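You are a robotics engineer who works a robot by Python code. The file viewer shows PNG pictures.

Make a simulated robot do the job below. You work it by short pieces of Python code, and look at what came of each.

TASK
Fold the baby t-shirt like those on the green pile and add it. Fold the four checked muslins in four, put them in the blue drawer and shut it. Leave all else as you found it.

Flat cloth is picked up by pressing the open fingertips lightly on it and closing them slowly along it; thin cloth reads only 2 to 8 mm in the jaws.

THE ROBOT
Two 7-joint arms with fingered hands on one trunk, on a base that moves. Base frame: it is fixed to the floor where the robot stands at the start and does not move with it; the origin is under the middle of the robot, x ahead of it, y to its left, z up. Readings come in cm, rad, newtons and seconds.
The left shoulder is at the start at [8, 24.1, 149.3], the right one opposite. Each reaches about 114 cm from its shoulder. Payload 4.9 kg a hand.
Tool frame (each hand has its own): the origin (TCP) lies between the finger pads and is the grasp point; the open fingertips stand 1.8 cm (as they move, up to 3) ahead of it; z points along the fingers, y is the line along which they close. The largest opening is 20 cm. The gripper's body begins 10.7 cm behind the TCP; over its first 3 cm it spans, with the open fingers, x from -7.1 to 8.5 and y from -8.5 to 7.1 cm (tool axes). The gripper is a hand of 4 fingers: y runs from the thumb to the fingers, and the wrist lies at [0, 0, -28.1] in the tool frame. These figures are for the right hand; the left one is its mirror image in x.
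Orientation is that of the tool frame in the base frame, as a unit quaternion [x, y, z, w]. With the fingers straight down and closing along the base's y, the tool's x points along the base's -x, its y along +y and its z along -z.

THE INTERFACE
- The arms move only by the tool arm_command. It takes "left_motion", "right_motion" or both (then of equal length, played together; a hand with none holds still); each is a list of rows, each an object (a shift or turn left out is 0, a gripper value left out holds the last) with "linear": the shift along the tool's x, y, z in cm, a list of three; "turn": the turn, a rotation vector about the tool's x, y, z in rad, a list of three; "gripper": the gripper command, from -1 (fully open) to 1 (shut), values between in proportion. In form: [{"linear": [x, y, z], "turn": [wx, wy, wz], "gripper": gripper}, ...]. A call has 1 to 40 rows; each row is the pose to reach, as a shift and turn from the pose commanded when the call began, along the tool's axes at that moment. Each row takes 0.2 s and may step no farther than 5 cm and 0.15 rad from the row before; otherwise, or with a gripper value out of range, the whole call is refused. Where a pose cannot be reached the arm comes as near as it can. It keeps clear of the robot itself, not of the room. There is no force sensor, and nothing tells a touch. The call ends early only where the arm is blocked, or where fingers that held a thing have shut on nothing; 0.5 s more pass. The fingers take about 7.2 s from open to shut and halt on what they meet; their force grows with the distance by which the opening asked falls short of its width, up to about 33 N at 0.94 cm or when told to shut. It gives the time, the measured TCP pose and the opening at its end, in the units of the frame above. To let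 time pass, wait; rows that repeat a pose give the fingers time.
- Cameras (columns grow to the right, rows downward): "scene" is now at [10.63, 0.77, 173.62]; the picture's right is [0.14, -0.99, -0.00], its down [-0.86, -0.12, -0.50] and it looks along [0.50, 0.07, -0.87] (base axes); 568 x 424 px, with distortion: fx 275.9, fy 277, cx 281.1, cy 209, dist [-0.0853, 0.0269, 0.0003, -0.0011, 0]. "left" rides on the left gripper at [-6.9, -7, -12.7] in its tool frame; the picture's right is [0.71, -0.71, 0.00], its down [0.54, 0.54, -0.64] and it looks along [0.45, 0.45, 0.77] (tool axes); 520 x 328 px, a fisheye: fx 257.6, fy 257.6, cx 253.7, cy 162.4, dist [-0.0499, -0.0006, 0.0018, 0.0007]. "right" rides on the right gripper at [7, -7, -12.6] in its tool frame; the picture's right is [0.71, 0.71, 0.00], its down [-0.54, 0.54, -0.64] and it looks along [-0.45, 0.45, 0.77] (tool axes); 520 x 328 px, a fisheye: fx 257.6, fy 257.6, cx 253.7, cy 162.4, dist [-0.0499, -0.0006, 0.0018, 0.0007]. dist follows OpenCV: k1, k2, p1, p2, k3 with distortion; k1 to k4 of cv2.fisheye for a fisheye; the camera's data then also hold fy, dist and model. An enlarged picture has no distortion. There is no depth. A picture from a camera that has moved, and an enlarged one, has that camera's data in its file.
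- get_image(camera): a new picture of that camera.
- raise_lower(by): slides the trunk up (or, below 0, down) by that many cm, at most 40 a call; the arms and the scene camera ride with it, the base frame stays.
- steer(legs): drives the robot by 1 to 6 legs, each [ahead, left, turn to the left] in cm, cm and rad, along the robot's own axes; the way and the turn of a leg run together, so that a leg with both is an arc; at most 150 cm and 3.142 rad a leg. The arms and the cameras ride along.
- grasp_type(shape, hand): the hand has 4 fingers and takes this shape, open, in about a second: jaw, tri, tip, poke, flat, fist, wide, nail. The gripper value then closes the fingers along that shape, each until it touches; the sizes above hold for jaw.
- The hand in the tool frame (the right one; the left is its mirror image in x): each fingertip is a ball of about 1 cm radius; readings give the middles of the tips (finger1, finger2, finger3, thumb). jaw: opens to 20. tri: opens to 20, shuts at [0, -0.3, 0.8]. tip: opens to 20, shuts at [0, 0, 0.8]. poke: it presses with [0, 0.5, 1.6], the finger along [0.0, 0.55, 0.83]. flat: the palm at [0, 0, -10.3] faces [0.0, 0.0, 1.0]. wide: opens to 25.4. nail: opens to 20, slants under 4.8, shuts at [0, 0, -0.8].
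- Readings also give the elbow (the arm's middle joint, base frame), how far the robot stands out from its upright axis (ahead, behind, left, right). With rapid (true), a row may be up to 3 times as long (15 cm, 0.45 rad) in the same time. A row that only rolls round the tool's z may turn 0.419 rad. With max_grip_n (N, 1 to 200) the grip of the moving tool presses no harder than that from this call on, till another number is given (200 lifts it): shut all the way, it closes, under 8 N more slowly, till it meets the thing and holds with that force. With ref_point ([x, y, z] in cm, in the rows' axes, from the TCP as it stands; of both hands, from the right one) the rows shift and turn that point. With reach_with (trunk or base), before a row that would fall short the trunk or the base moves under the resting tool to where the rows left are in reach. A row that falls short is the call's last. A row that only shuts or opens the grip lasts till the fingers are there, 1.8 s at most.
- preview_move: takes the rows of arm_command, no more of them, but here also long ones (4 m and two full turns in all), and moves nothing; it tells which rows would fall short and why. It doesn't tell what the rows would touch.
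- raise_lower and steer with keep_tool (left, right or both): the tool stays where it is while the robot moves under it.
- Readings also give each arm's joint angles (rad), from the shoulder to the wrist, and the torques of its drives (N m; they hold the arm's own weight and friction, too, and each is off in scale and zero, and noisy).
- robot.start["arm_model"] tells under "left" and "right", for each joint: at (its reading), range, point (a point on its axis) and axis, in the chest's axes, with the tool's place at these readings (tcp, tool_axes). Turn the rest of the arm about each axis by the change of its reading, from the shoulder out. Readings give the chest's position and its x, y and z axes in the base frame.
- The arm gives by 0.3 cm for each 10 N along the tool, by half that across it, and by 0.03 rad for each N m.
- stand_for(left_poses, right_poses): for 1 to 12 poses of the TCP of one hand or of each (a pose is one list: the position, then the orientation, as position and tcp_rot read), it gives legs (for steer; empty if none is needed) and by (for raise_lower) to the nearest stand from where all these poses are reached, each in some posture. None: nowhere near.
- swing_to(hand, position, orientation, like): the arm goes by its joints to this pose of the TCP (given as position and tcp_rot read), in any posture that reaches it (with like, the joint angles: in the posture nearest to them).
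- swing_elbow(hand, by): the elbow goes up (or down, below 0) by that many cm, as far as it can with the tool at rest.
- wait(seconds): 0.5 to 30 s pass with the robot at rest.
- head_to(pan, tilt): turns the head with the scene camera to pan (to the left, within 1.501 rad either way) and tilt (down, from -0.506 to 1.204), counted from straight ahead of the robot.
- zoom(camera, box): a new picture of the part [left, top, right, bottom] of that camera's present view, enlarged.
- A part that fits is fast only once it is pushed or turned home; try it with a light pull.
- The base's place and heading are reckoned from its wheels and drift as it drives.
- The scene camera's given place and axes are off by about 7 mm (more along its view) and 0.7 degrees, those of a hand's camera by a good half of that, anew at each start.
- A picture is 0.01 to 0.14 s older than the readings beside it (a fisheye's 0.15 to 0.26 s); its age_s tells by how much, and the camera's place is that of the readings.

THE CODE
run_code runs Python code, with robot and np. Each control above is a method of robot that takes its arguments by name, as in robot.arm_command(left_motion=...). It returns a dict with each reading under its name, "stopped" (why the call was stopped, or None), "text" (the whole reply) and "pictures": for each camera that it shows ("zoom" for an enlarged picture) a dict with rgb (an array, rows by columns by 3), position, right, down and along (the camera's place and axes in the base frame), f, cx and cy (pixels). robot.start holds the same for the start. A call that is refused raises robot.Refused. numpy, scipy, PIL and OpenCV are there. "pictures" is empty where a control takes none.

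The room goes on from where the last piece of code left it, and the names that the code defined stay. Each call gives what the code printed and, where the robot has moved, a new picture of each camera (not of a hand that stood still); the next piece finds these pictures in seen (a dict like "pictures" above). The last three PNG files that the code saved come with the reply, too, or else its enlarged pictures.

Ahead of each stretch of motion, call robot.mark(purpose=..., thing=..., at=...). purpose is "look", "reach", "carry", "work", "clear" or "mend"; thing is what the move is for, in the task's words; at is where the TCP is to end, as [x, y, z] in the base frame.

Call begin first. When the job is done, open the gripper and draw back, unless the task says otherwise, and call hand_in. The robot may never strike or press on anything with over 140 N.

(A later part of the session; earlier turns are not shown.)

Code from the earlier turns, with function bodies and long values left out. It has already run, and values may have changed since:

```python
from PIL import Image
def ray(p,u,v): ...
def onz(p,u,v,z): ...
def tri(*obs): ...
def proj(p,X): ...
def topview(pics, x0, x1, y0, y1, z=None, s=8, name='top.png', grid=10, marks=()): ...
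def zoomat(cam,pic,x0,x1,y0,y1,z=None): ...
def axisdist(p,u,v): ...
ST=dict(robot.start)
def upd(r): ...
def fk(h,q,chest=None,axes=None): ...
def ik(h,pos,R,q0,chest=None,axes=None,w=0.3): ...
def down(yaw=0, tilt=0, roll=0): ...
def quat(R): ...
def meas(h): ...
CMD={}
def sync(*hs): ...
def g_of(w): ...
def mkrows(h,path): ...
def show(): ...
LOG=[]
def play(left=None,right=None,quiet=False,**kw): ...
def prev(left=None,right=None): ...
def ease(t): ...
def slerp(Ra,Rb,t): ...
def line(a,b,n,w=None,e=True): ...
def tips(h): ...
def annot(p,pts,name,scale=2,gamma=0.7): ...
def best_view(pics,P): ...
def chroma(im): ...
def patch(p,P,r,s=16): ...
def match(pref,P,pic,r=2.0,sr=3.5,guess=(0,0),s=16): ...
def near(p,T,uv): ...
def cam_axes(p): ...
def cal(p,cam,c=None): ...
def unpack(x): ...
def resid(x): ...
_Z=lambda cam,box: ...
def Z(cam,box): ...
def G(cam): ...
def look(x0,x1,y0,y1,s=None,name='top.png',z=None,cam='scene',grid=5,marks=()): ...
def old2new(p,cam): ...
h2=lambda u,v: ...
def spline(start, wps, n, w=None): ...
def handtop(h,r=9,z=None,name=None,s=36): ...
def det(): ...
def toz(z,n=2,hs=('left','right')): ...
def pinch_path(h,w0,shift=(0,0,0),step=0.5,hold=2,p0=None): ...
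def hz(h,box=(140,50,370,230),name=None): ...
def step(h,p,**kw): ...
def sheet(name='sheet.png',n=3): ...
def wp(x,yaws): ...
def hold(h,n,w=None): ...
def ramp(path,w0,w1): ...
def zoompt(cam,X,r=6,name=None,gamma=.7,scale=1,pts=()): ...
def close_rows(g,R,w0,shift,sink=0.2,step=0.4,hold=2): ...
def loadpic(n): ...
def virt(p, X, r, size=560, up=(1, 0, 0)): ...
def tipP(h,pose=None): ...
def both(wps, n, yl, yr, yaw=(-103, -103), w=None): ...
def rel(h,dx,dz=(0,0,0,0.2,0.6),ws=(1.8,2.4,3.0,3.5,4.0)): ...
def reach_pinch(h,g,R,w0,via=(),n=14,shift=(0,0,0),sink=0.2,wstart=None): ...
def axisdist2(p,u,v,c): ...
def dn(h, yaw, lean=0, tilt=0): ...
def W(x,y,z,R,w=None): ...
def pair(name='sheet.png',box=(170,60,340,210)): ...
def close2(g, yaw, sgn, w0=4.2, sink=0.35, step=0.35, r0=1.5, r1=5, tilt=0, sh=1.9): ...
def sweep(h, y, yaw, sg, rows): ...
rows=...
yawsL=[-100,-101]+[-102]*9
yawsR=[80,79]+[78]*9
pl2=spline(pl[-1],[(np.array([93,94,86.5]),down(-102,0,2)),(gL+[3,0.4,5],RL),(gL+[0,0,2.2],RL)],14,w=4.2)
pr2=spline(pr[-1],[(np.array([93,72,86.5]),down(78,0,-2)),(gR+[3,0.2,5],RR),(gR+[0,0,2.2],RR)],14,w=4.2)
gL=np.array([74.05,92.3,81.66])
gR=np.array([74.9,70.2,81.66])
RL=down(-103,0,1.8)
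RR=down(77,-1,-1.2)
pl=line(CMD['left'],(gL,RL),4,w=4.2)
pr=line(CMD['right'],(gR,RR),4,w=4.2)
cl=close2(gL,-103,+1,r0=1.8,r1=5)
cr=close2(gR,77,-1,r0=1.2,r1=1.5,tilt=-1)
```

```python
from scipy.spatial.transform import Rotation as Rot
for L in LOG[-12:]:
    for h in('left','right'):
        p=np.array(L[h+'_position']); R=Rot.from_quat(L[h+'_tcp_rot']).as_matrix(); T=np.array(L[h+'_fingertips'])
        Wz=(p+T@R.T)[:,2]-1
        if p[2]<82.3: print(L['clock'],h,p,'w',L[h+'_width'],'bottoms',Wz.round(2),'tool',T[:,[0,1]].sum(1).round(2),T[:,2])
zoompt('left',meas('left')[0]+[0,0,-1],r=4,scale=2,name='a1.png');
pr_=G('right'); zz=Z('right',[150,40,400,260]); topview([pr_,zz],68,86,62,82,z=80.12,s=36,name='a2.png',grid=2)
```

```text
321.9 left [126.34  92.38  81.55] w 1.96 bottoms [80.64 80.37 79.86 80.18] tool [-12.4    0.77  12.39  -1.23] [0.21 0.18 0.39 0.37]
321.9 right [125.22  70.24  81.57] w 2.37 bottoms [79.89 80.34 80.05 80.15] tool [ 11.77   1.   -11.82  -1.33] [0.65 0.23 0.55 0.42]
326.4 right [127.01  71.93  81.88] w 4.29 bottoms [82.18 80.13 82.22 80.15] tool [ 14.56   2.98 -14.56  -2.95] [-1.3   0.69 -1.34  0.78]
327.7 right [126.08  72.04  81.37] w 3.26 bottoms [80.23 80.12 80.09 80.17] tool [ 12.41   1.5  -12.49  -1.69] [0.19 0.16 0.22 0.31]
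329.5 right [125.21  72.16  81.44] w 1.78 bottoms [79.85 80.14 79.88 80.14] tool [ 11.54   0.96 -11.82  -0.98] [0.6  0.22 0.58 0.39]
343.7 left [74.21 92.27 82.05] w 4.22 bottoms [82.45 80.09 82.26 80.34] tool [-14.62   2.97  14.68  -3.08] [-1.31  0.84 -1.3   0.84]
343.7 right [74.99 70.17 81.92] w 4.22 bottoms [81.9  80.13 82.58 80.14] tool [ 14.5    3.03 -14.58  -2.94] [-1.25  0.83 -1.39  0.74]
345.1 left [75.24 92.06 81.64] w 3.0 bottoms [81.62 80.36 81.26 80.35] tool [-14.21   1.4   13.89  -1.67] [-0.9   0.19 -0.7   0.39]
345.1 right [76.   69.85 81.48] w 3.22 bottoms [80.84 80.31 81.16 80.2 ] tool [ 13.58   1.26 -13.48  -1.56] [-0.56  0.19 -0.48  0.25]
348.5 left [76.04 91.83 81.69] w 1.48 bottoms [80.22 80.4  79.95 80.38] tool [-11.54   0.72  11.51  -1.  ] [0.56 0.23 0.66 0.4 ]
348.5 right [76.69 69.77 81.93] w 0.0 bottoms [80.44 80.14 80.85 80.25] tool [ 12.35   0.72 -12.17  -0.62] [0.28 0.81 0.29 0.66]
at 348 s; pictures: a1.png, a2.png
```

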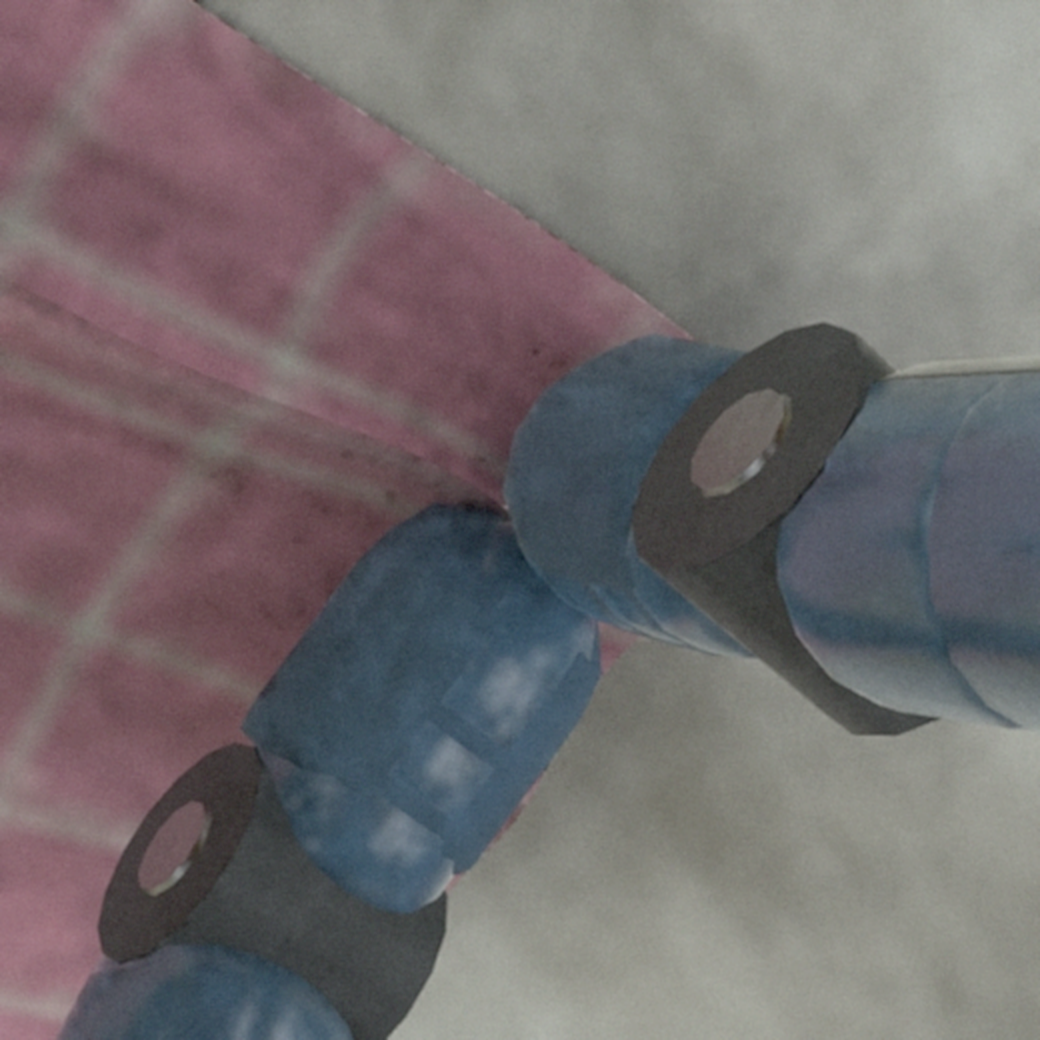

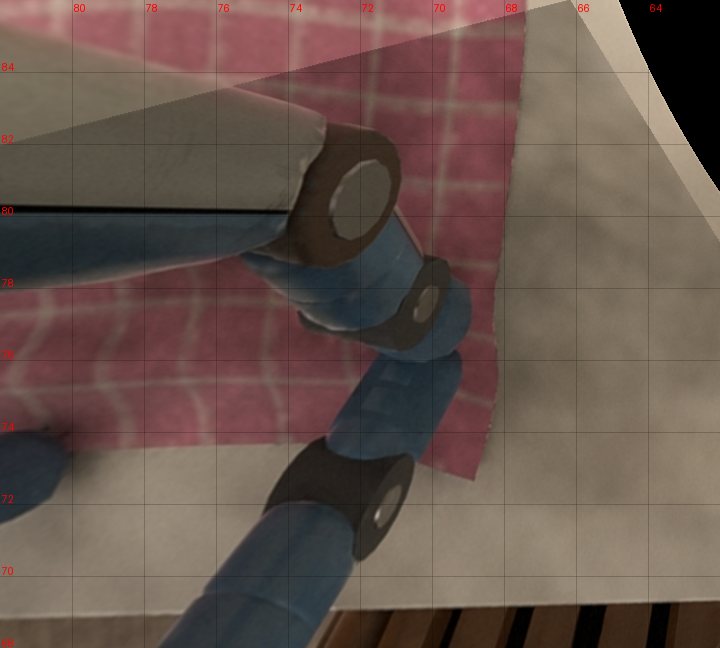

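```python
gR=np.array([75.05,70.8,81.68]); RR=down(77,0,-0.8)
robot.mark(purpose='mend',thing='pink muslin',at=gR.tolist())
a=CMD['right'][0].copy()
pr=[(a+[0,0,0.9],RR,0.0),(a+[0,0,1.6],RR,0.6)]+ramp(line((a+[0,0,1.6],RR),(gR+[0,0,1.3],RR),6),0.6,4.2)
pr+=line(pr[-1],(gR,RR),3,w=4.2)
aL=CMD['left'][0].copy()
pl=line(CMD['left'],(aL+[0.3,0,2.6],down(-103,0,5)),6)
play(left=pl,right=pr,quiet=True); det(); pair()
```

```text
left cmd z 83.91 meas z 84.31 w 1.48 tips [0.01 0.71 0.23] [-0.02 -0.98  0.4 ] tq [-0.41 17.04  7.16  9.81  0.24 -0.22  0.02]
  right cmd z 81.68 meas z 81.94 w 4.25 tips [0.   3.14 0.78] [ 0.11 -2.93  0.78] tq [-1.18 15.25  7.51  6.78  0.18  0.61  0.17]
at 351 s; pictures: scene, right, left, sheet.png
```

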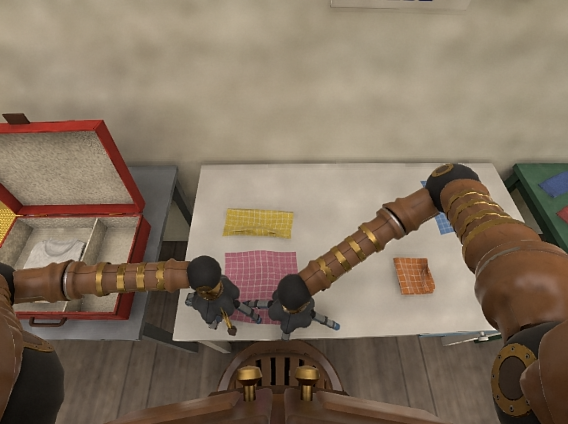

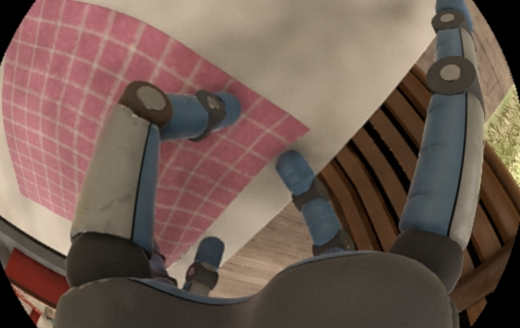

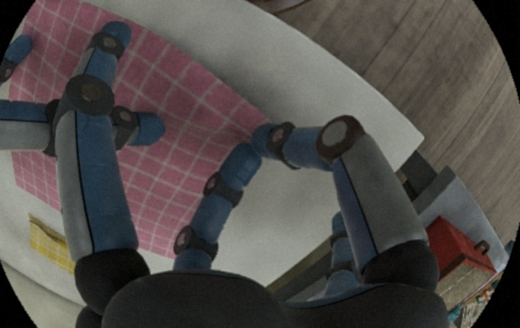

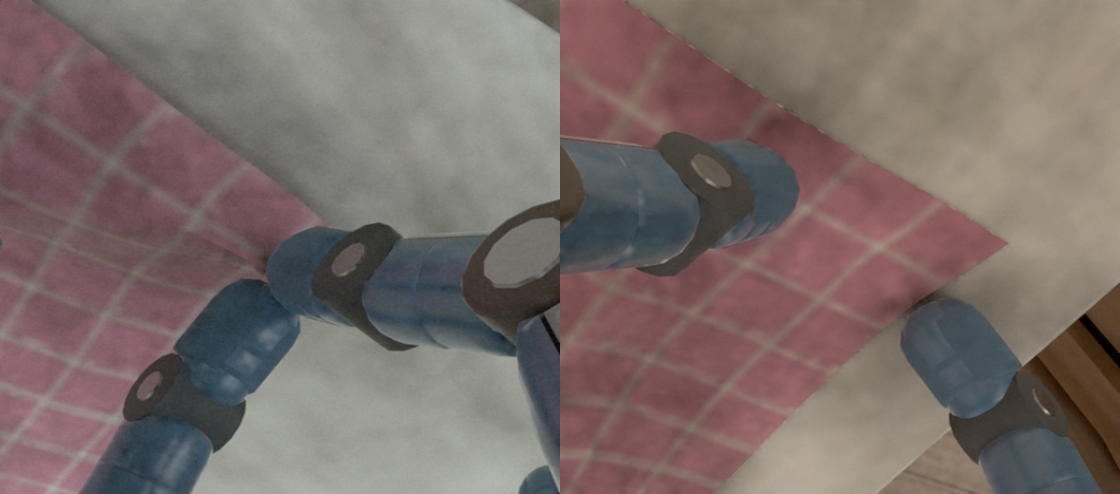

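```python
sync('left')
def close3(g,yaw,sgn,w0=4.2,sink=0.55,step=0.35,r0=0.8,r1=1.0,sh=1.9):
    out=[]; n=int((w0-1.35)/step+1e-6); d=sgn*down(yaw)[:,1]
    for k in range(1,n+1):
        w=w0-k*step; f=min(1,(w0-w)/(w0-1.6))
        out.append((g+d*sh*f+[0,0,-sink*min(1,k/3)],down(yaw,0,sgn*(r0+(r1-r0)*f)),w))
    out+=[(out[-1][0],out[-1][1],0.0)]*2
    return out
def bott(h): print(h,'z %.2f'%meas(h)[0][2],'w',ST[h+'_width'],'bottoms',(tips(h)[:,2]-1).round(2))
cr=close3(gR,77,-1,r0=0.8,r1=0.0); ims=[]
step('right',cr[:4]); bott('right'); sheet(n=1)
```

```text
z 81.38 w 3.44 [-0.03  1.46  0.15] [-0.02 -1.59  0.22] [12.57 -0.01  0.17]
right z 81.38 w 3.44 bottoms [80.19 80.23 80.07 80.16]
at 352 s; pictures: scene, right, sheet.png
```

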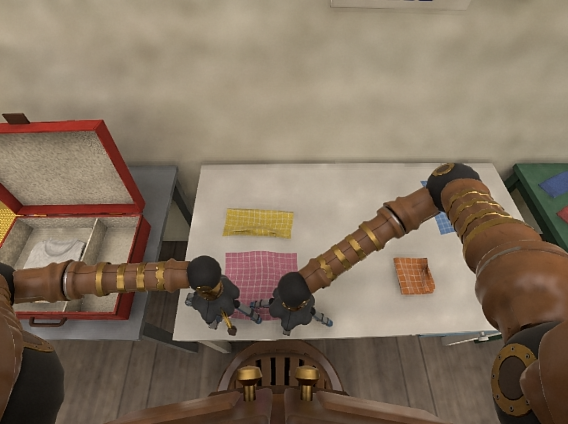

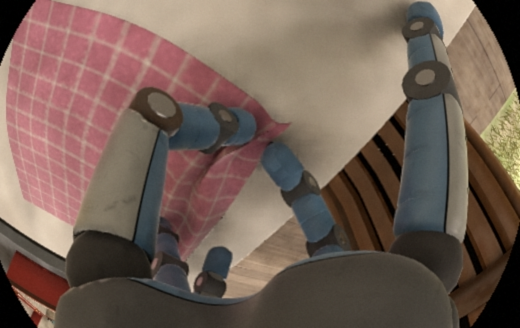

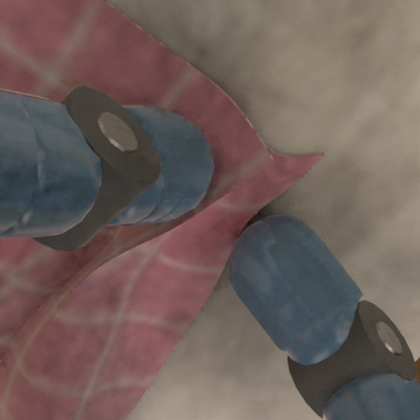

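```python
step('right',cr[4:]); bott('right')
aR=CMD['right'][0].copy(); aL=CMD['left'][0].copy(); print(aL,aR)
robot.mark(purpose='work',thing='pink muslin',at=[94,92.5,83])
pr=spline(CMD['right'],[(aR+[0.5,0,2.9],down(77,0,-2)),(np.array([80.2,70.3,87.4]),down(77,0,-6)),(np.array([84.2,70.4,89.2]),down(77,0,-10))],12)
pl=hold('left',4)+spline(CMD['left'],[(np.array([79.5,92.1,87.4]),down(-103,0,7)),(np.array([83.6,92.3,89.2]),down(-103,0,10))],8)
play(left=pl,right=pr,quiet=True); det(); pair(box=(100,0,420,280)); zoompt('scene',[86,82,84],r=22,scale=2,name='a1.png');
```

```text
z 81.41 w 1.96 [-0.01  0.86  0.29] [ 0.05 -0.99  0.17] [12.34  0.02  0.41]
right z 81.41 w 1.96 bottoms [79.97 80.12 80.13 80.24]
[76.36 91.84 84.31] [76.9  70.37 81.13]
  left cmd z 89.20 meas z 89.23 w 1.48 tips [0.01 0.71 0.23] [-0.02 -0.98  0.4 ] tq [ 0.37 19.83  9.15  8.59  0.21 -0.22  0.06]
  right cmd z 89.20 meas z 89.21 w 1.15 tips [-0.03  0.79  0.46] [ 0.05 -1.    0.53] tq [-0.31 20.92 11.61  5.8   0.28  0.2   0.15]
at 358 s; pictures: scene, right, left, sheet.png, a1.png
```

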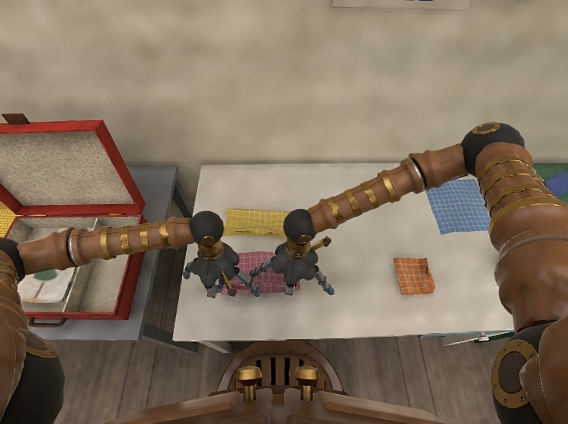

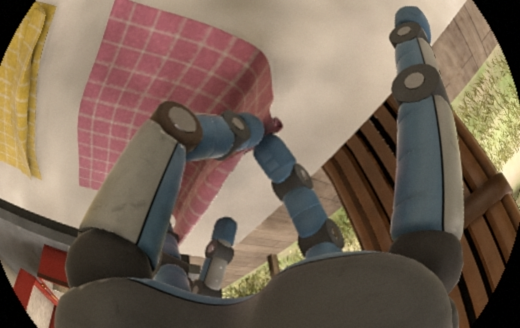

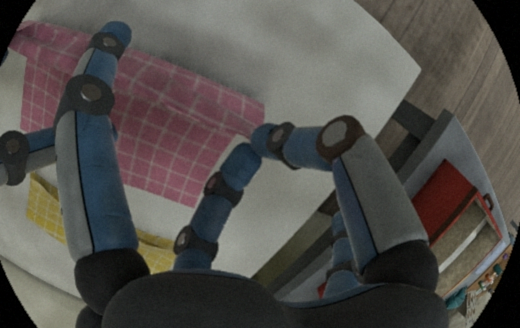

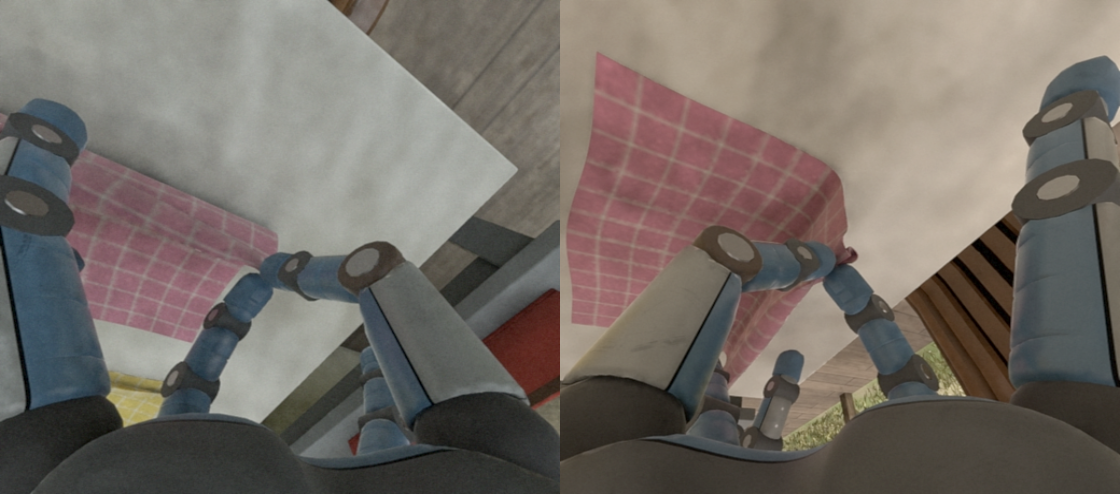

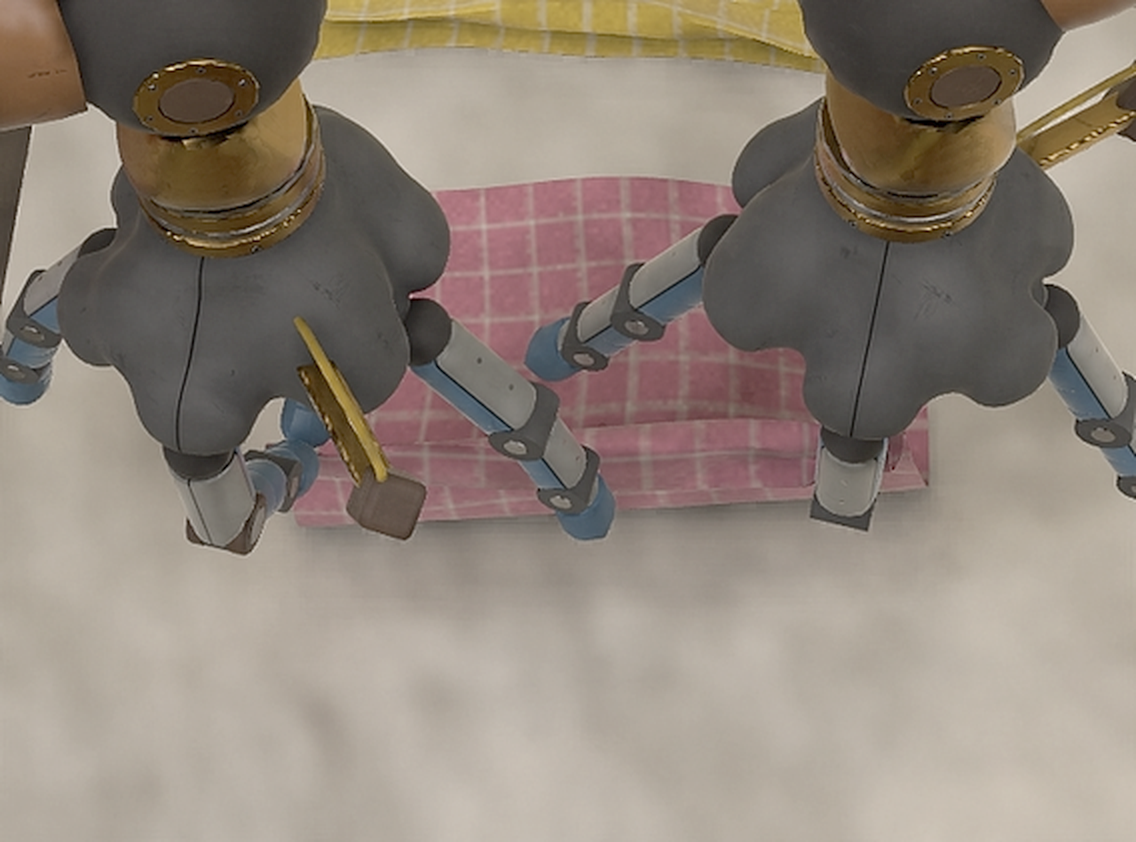

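```python
pl=spline(CMD['left'],[(np.array([88.3,92.4,88.0]),down(-103,0,18)),(np.array([91.8,92.5,85.3]),down(-103,0,20)),(np.array([93.0,92.5,83.0]),down(-103,0,12))],11)
pr=spline(CMD['right'],[(np.array([89.6,70.6,88.6]),down(77,0,-18)),(np.array([93.5,70.8,85.6]),down(77,0,-20)),(np.array([94.9,70.8,83.0]),down(77,0,-12))],11)
play(left=pl,right=pr,quiet=True); det(); pair(box=(100,0,420,280)); look(78,104,64,100,z=80.4,grid=2,s=28)
for h,(x0,x1,y0,y1) in (('left',(82,102,78,98)),('right',(82,102,64,84))):
    p_=G(h); zz=Z(h,[130,0,400,260]); topview([p_,zz],x0,x1,y0,y1,z=80.3,s=28,name=h+'_t.png',grid=2)
Image.fromarray(np.hstack([np.array(Image.open(h+'_t.png')) for h in('left','right')])).save('a1.png')
look(78,104,64,100,z=80.4,grid=2,s=28); pair(box=(100,0,420,280))
```

```text
left cmd z 83.00 meas z 82.93 w 1.48 tips [0.01 0.71 0.23] [-0.02 -0.98  0.4 ] tq [ 0.29 22.24 10.58  7.45  0.22 -0.34  0.09]
  right cmd z 83.00 meas z 83.00 w 1.15 tips [-0.03  0.79  0.46] [ 0.05 -1.    0.53] tq [-0.02 25.01 13.6   3.34  0.42  0.24  0.18]
scale 28
scale 28
at 360 s; pictures: scene, right, left, a1.png, top.png, sheet.png
```

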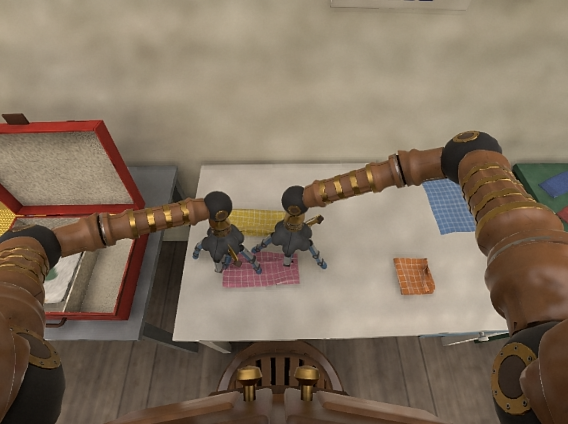

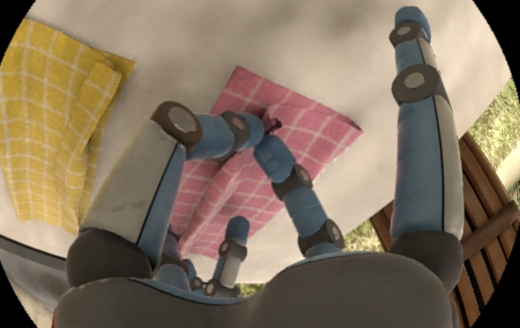

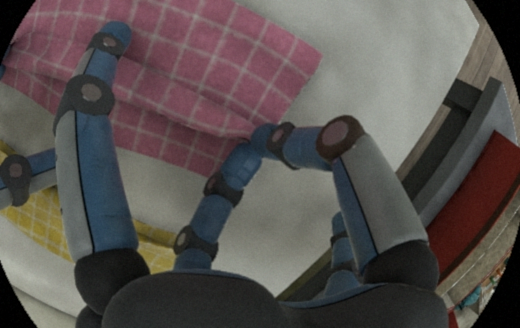

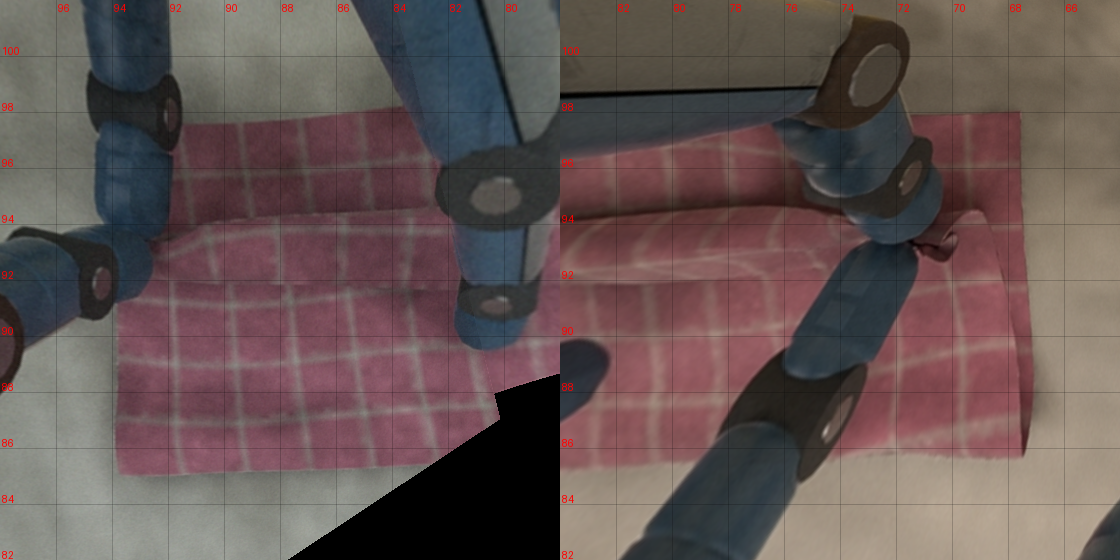

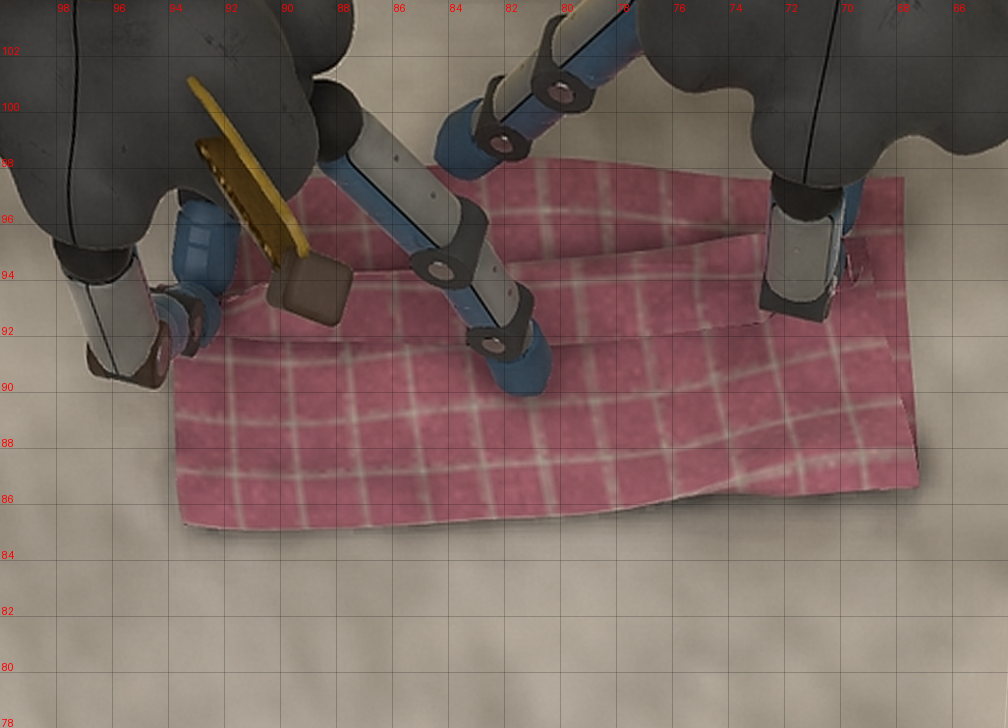

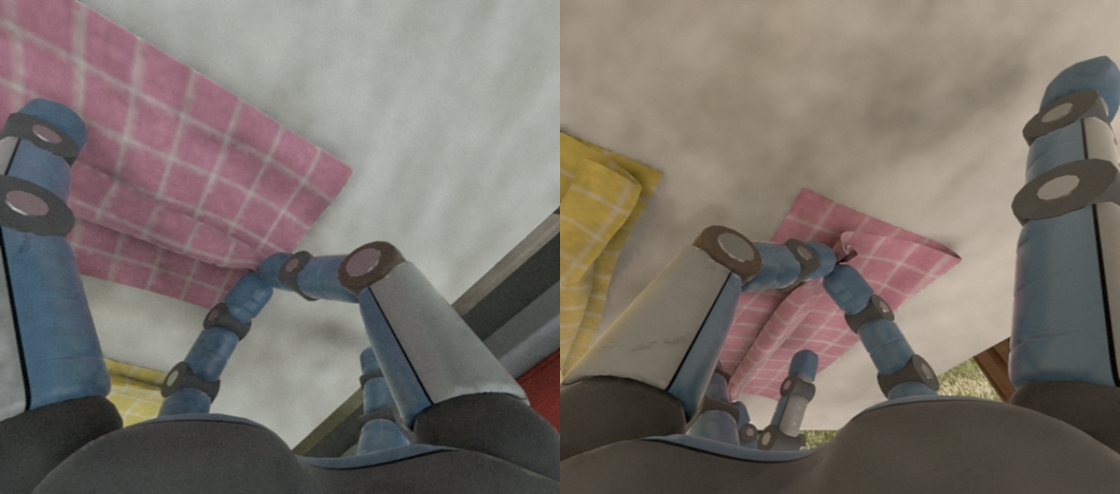

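```python
def lowtip(R,w,sg): 
    # offset from TCP of the tip on side sg (tool y)
    return R@np.array([0,sg*(w/2+1.0),0.8])
def at_tip(xT,y,zb,R,w,sg):
    o=lowtip(R,w,sg); return (np.array([xT-o[0],y,zb+1-o[2]]),R,w)
pl=[];pr=[]
for dx,zb,ro,ti,w in [(0,81.25,8,0,2.0),(-.2,80.95,3,0,2.5),(-.4,80.7,-2,2,3.0),(-.5,80.5,-6,5,3.2),(-.4,80.45,-8,7.5,3.2),(0.3,80.43,-8,8.5,3.2),(1.3,80.43,-8,8.5,3.2),(2.4,80.43,-8,8.5,3.2),(3.5,80.43,-8,8.5,3.2),(4.6,80.45,-8,8.5,3.2),(5.6,80.5,-8,8.5,3.2),(6.6,80.7,-8,8.5,3.2),(7.4,81.5,-7,7,3.2)]:
    pl.append(at_tip(91.6+dx,92.4,zb,down(-103,ti,ro),w,-1)); pr.append(at_tip(93.3+dx*0.82,70.6,zb,down(77,0,-ro),w,+1))
print(CMD['left'][0],pl[0][0],CMD['right'][0],pr[0][0])
robot.mark(purpose='work',thing='pink muslin',at=pl[-1][0].tolist())
play(left=pl[:8],right=pr[:8],quiet=True); bott('left'); bott('right'); pair('a1.png',box=(100,0,420,280))
pl2=spline(pl[-1],[(pl[-1][0]+[3.5,0.5,2.8],down(-103,2,0))],4,w=3.2); pr2=spline(pr[-1],[(pr[-1][0]+[3,0.5,2.8],down(77,2,0))],4,w=3.2)
play(left=pl[8:]+pl2,right=pr[8:]+pr2,quiet=True); look(80,118,64,100,z=80.4,grid=2,s=24); pair(box=(60,0,460,328))
```

```text
[93.  92.5 83. ] [93.64 92.4  82.76] [94.9 70.8 83. ] [95.34 70.6  82.76]
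left z 82.54 w 3.26 bottoms [80.47 81.05 85.09 80.37]
right z 82.55 w 3.18 bottoms [82.79 80.4  82.7  81.13]
scale 24
at 365 s; pictures: scene, right, left, a1.png, top.png, sheet.png
```

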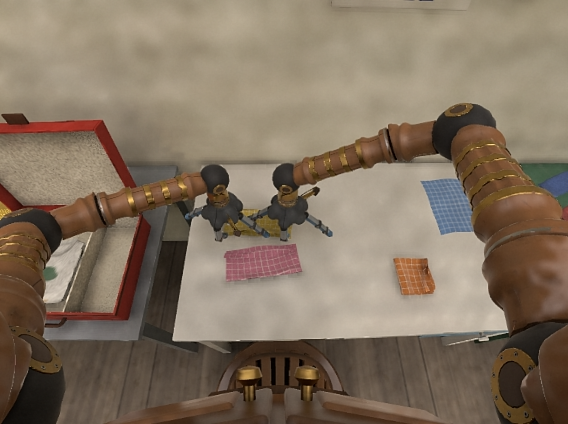

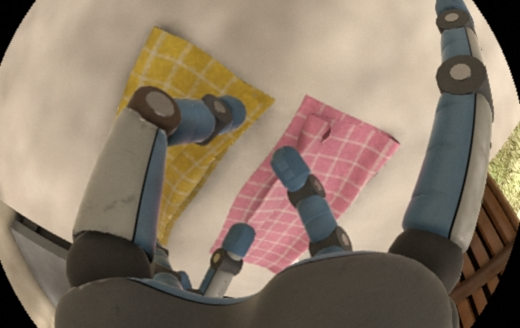

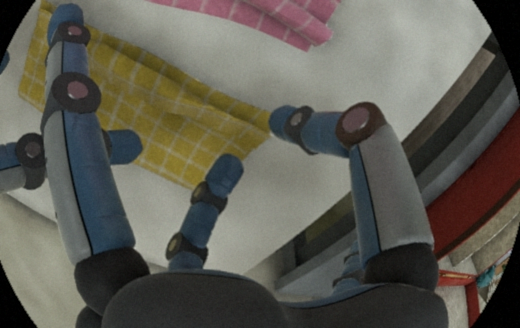

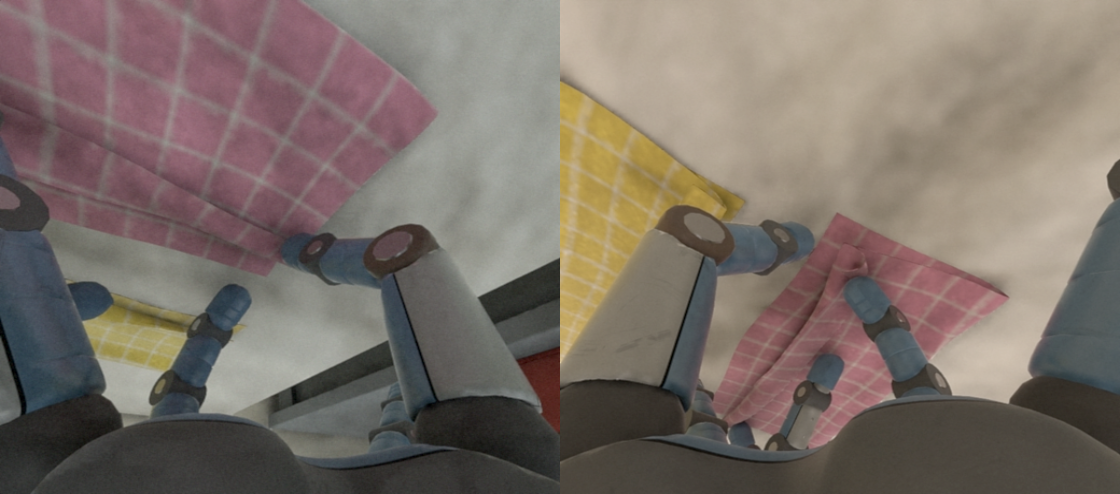

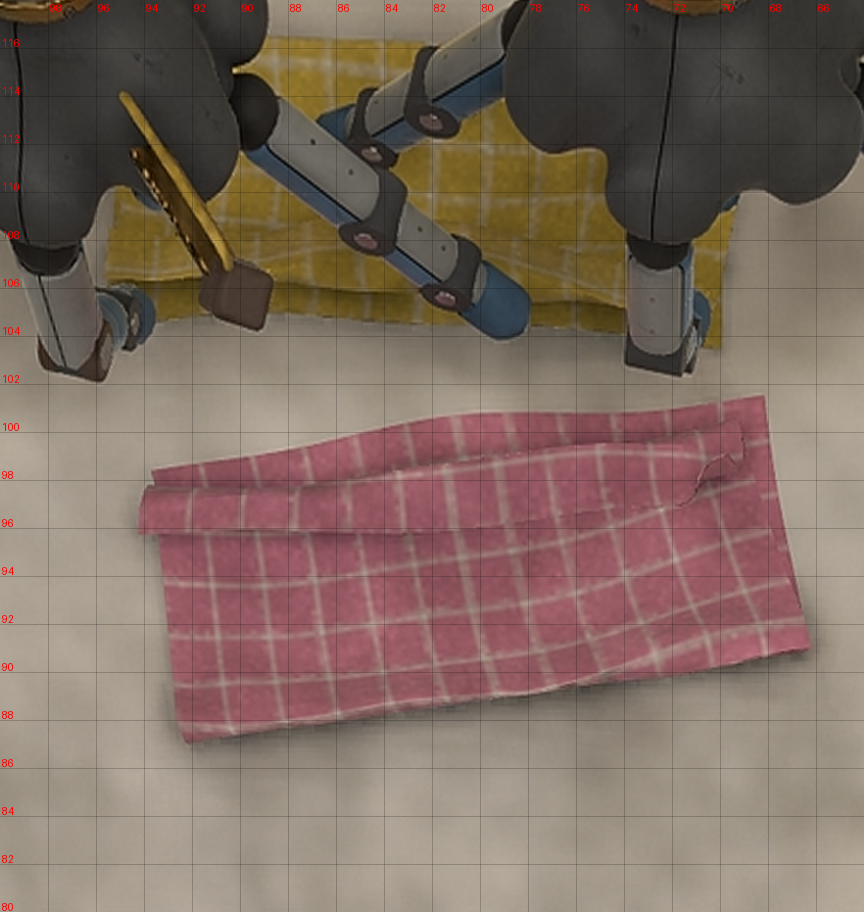

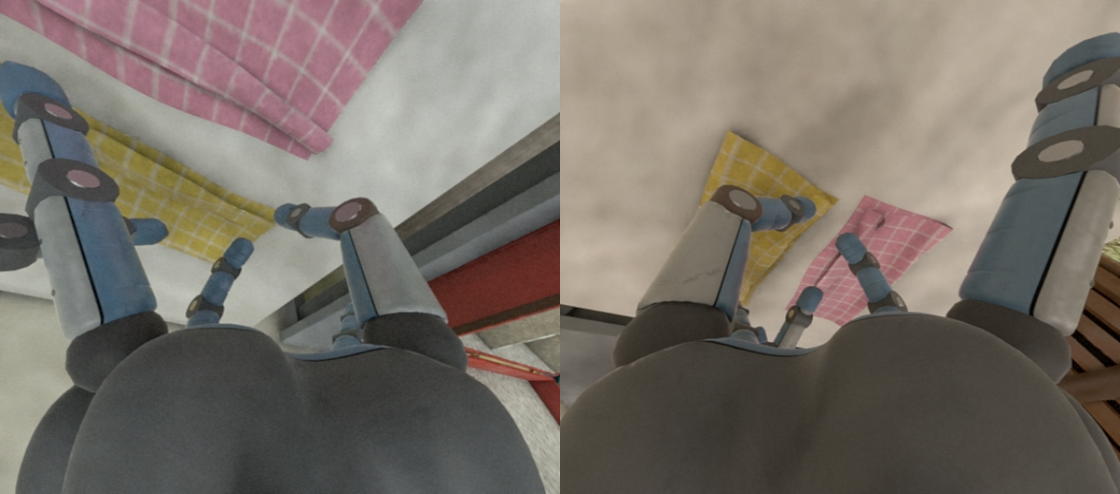

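```python
def pin_pose(P,zb,yaw,sg,w,dz):
    # sg: side (tool y) of the pinning tip; dz: how much higher the other tip stands
    d=w+1.9; ro=np.degrees(np.arcsin(dz/d))*sg
    R=down(yaw,0,ro); o=R@np.array([0,sg*d/2,0.8])
    return (np.array([P[0]-o[0],P[1]-o[1],zb+1-o[2]]),R,w)
def spread(h,P,yaw,sg,w0,w1,n_in=8,zb=80.08,dz=0.17,rate=0.45):
    a=pin_pose(P,zb+1.6,yaw,sg,w0,dz); b=pin_pose(P,zb,yaw,sg,w0,dz)
    p=spline(CMD[h],[(a[0],a[1])],n_in,w=w0); p+=line(p[-1],b,3,w=w0)
    n=int(np.ceil((w1-w0)/rate)); q=[pin_pose(P,zb,yaw,sg,w0+(w1-w0)*(i+1)/n,dz) for i in range(n)]
    return p,q
print(CMD['left'][0],CMD['right'][0])
pl,ql=spread('left',(113.9,90.8),-103,+1,4.0,8.9,n_in=6); pr,qr=spread('right',(112.4,70.9),77,-1,4.0,8.6,n_in=6,rate=0.42)
robot.mark(purpose='work',thing='yellow muslin',at=ql[-1][0].tolist())
play(left=pl,right=pr,quiet=True); bott('left'); bott('right'); pair('a1.png')
play(left=ql[:6],right=qr[:6],quiet=True); bott('left'); bott('right'); pair(box=(130,20,380,240))
```

```text
[104.89  92.9   86.4 ] [104.79  71.1   86.41]
left z 82.01 w 4.07 bottoms [82.1  80.11 82.44 80.3 ]
right z 82.03 w 4.03 bottoms [82.37 80.3  82.13 80.22]
left z 82.08 w 7.18 bottoms [82.19 80.2  82.49 80.35]
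right z 82.03 w 6.7 bottoms [82.25 80.43 81.98 80.27]
at 369 s; pictures: scene, right, left, a1.png, sheet.png
```

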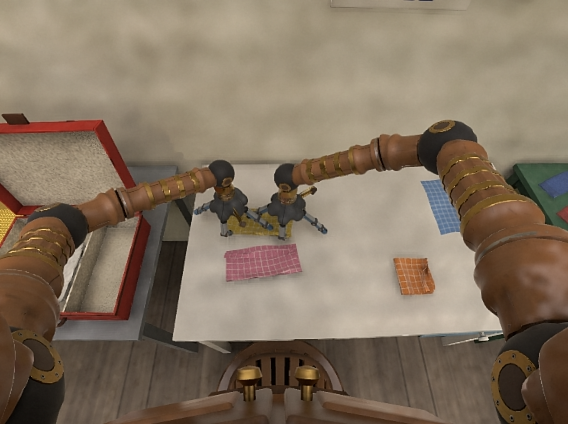

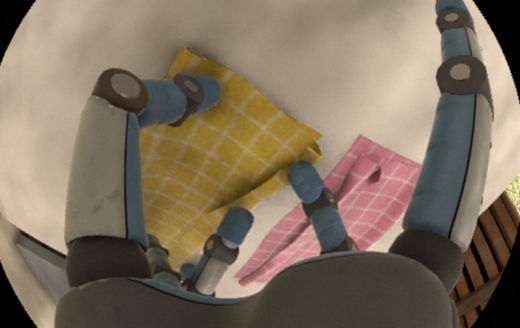

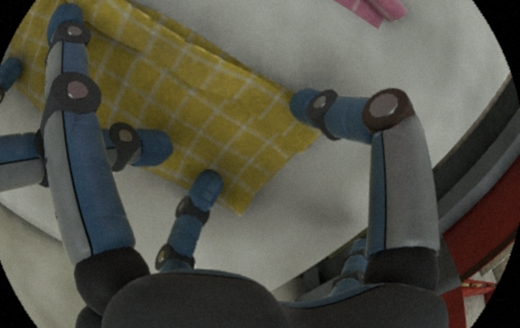

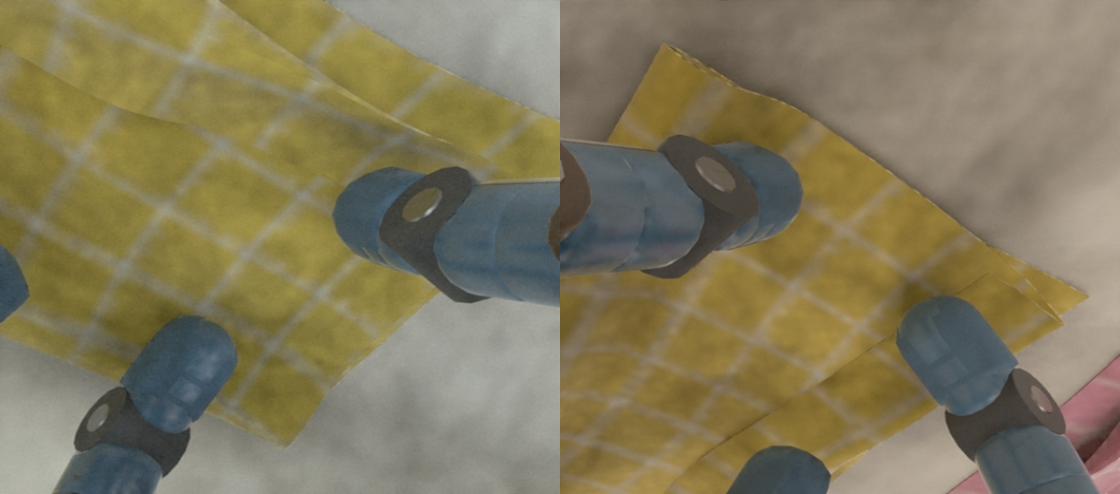

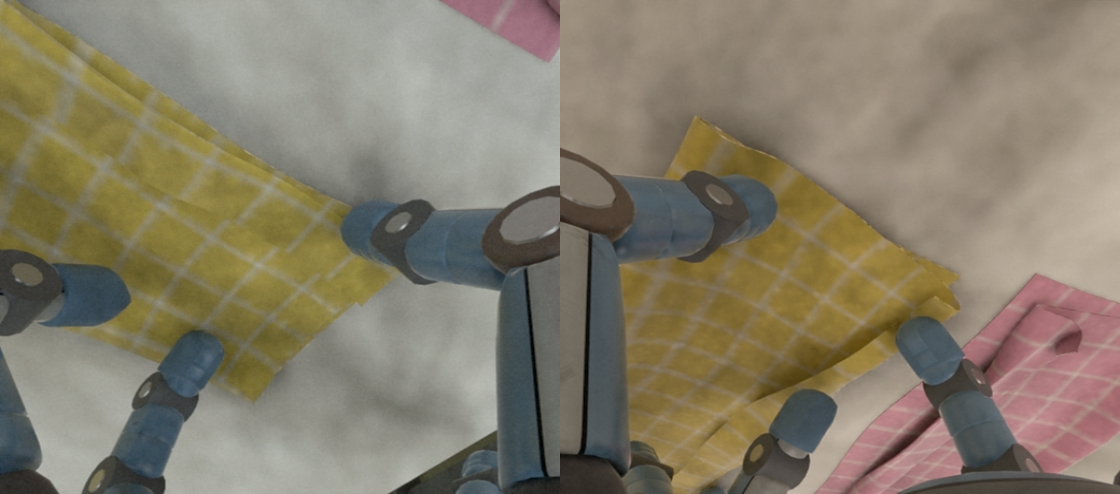

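```python
def two(bl,br,z=80.35,s=30,name='a1.png',box=[110,0,420,280]):
    for h,(x0,x1,y0,y1) in (('left',bl),('right',br)):
        p_=G(h); zz=Z(h,box); T=tips(h); topview([p_,zz],x0,x1,y0,y1,z=z,s=s,name='_'+h+'.png',grid=2,marks=[T[1],T[3]])
    a=np.hstack([np.array(Image.open('_'+h+'.png').convert('RGB')) for h in('left','right')]); Image.fromarray((255*(a/255.)**.75).astype(np.uint8)).save(name)
two((99,119,80,99),(99,119,66,85))
zoompt('scene',[107,83,80.4],r=16,scale=2,name='a2.png');
```

```text
at 369 s; pictures: _right.png, a1.png, a2.png
```

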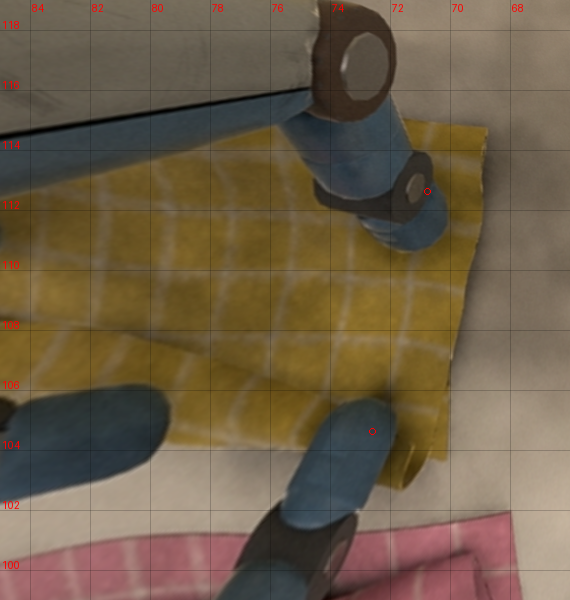

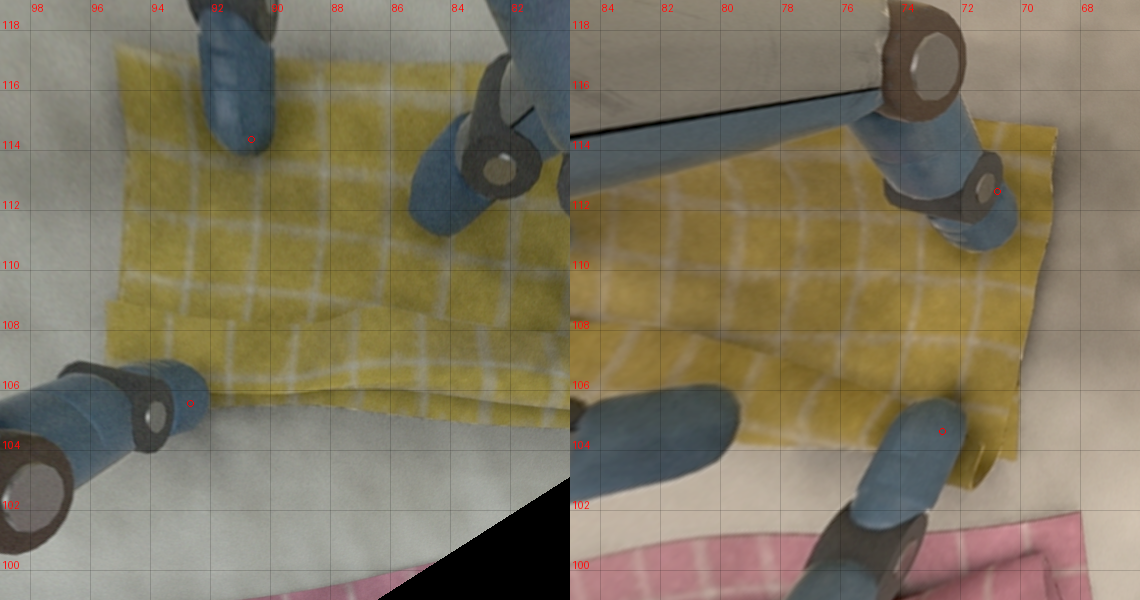

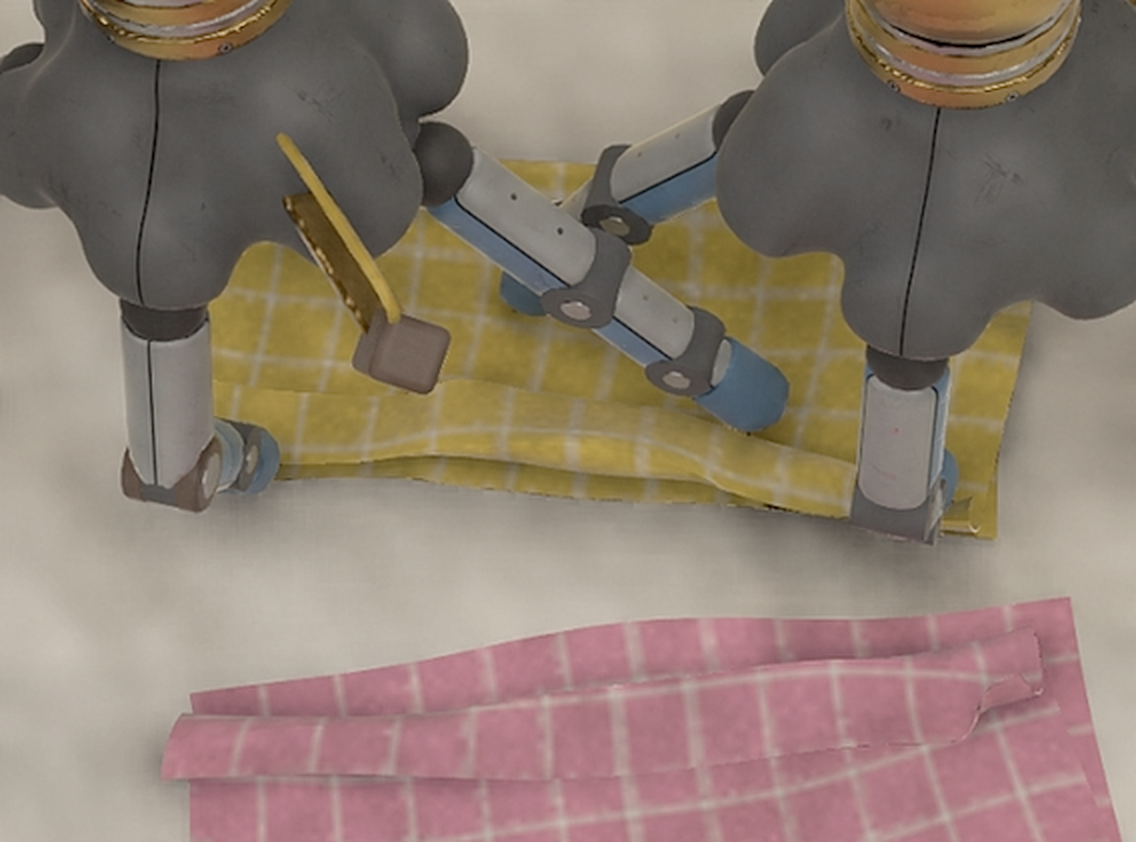

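```python
PL=(114.6,90.6)
up=[pin_pose((113.9,90.8),80.08+1.2,-103,1,6.7,0.5)]+[pin_pose((113.9+0.7*k/7,90.8),81.5,-103,1,6.7-3.7*k/7,0.2) for k in range(1,8)]
dn_=[pin_pose(PL,z,-103,1,3.0,0.0) for z in(81.0,80.4,80.0)]
qr2=qr[6:]+[pin_pose((112.4,70.9),80.08,77,-1,9.0,0.17)]
play(left=up+dn_,right=qr2,quiet=True); bott('left'); bott('right'); two((99,119,80,99),(99,119,66,85))
zoompt('scene',[107,83,80.4],r=16,scale=2,name='a2.png');
```

```text
left z 82.13 w 3.15 bottoms [82.76 80.48 81.96 80.24]
right z 82.03 w 8.99 bottoms [82.46 80.32 81.51 80.09]
at 372 s; pictures: scene, right, left, _right.png, a1.png, a2.png
```

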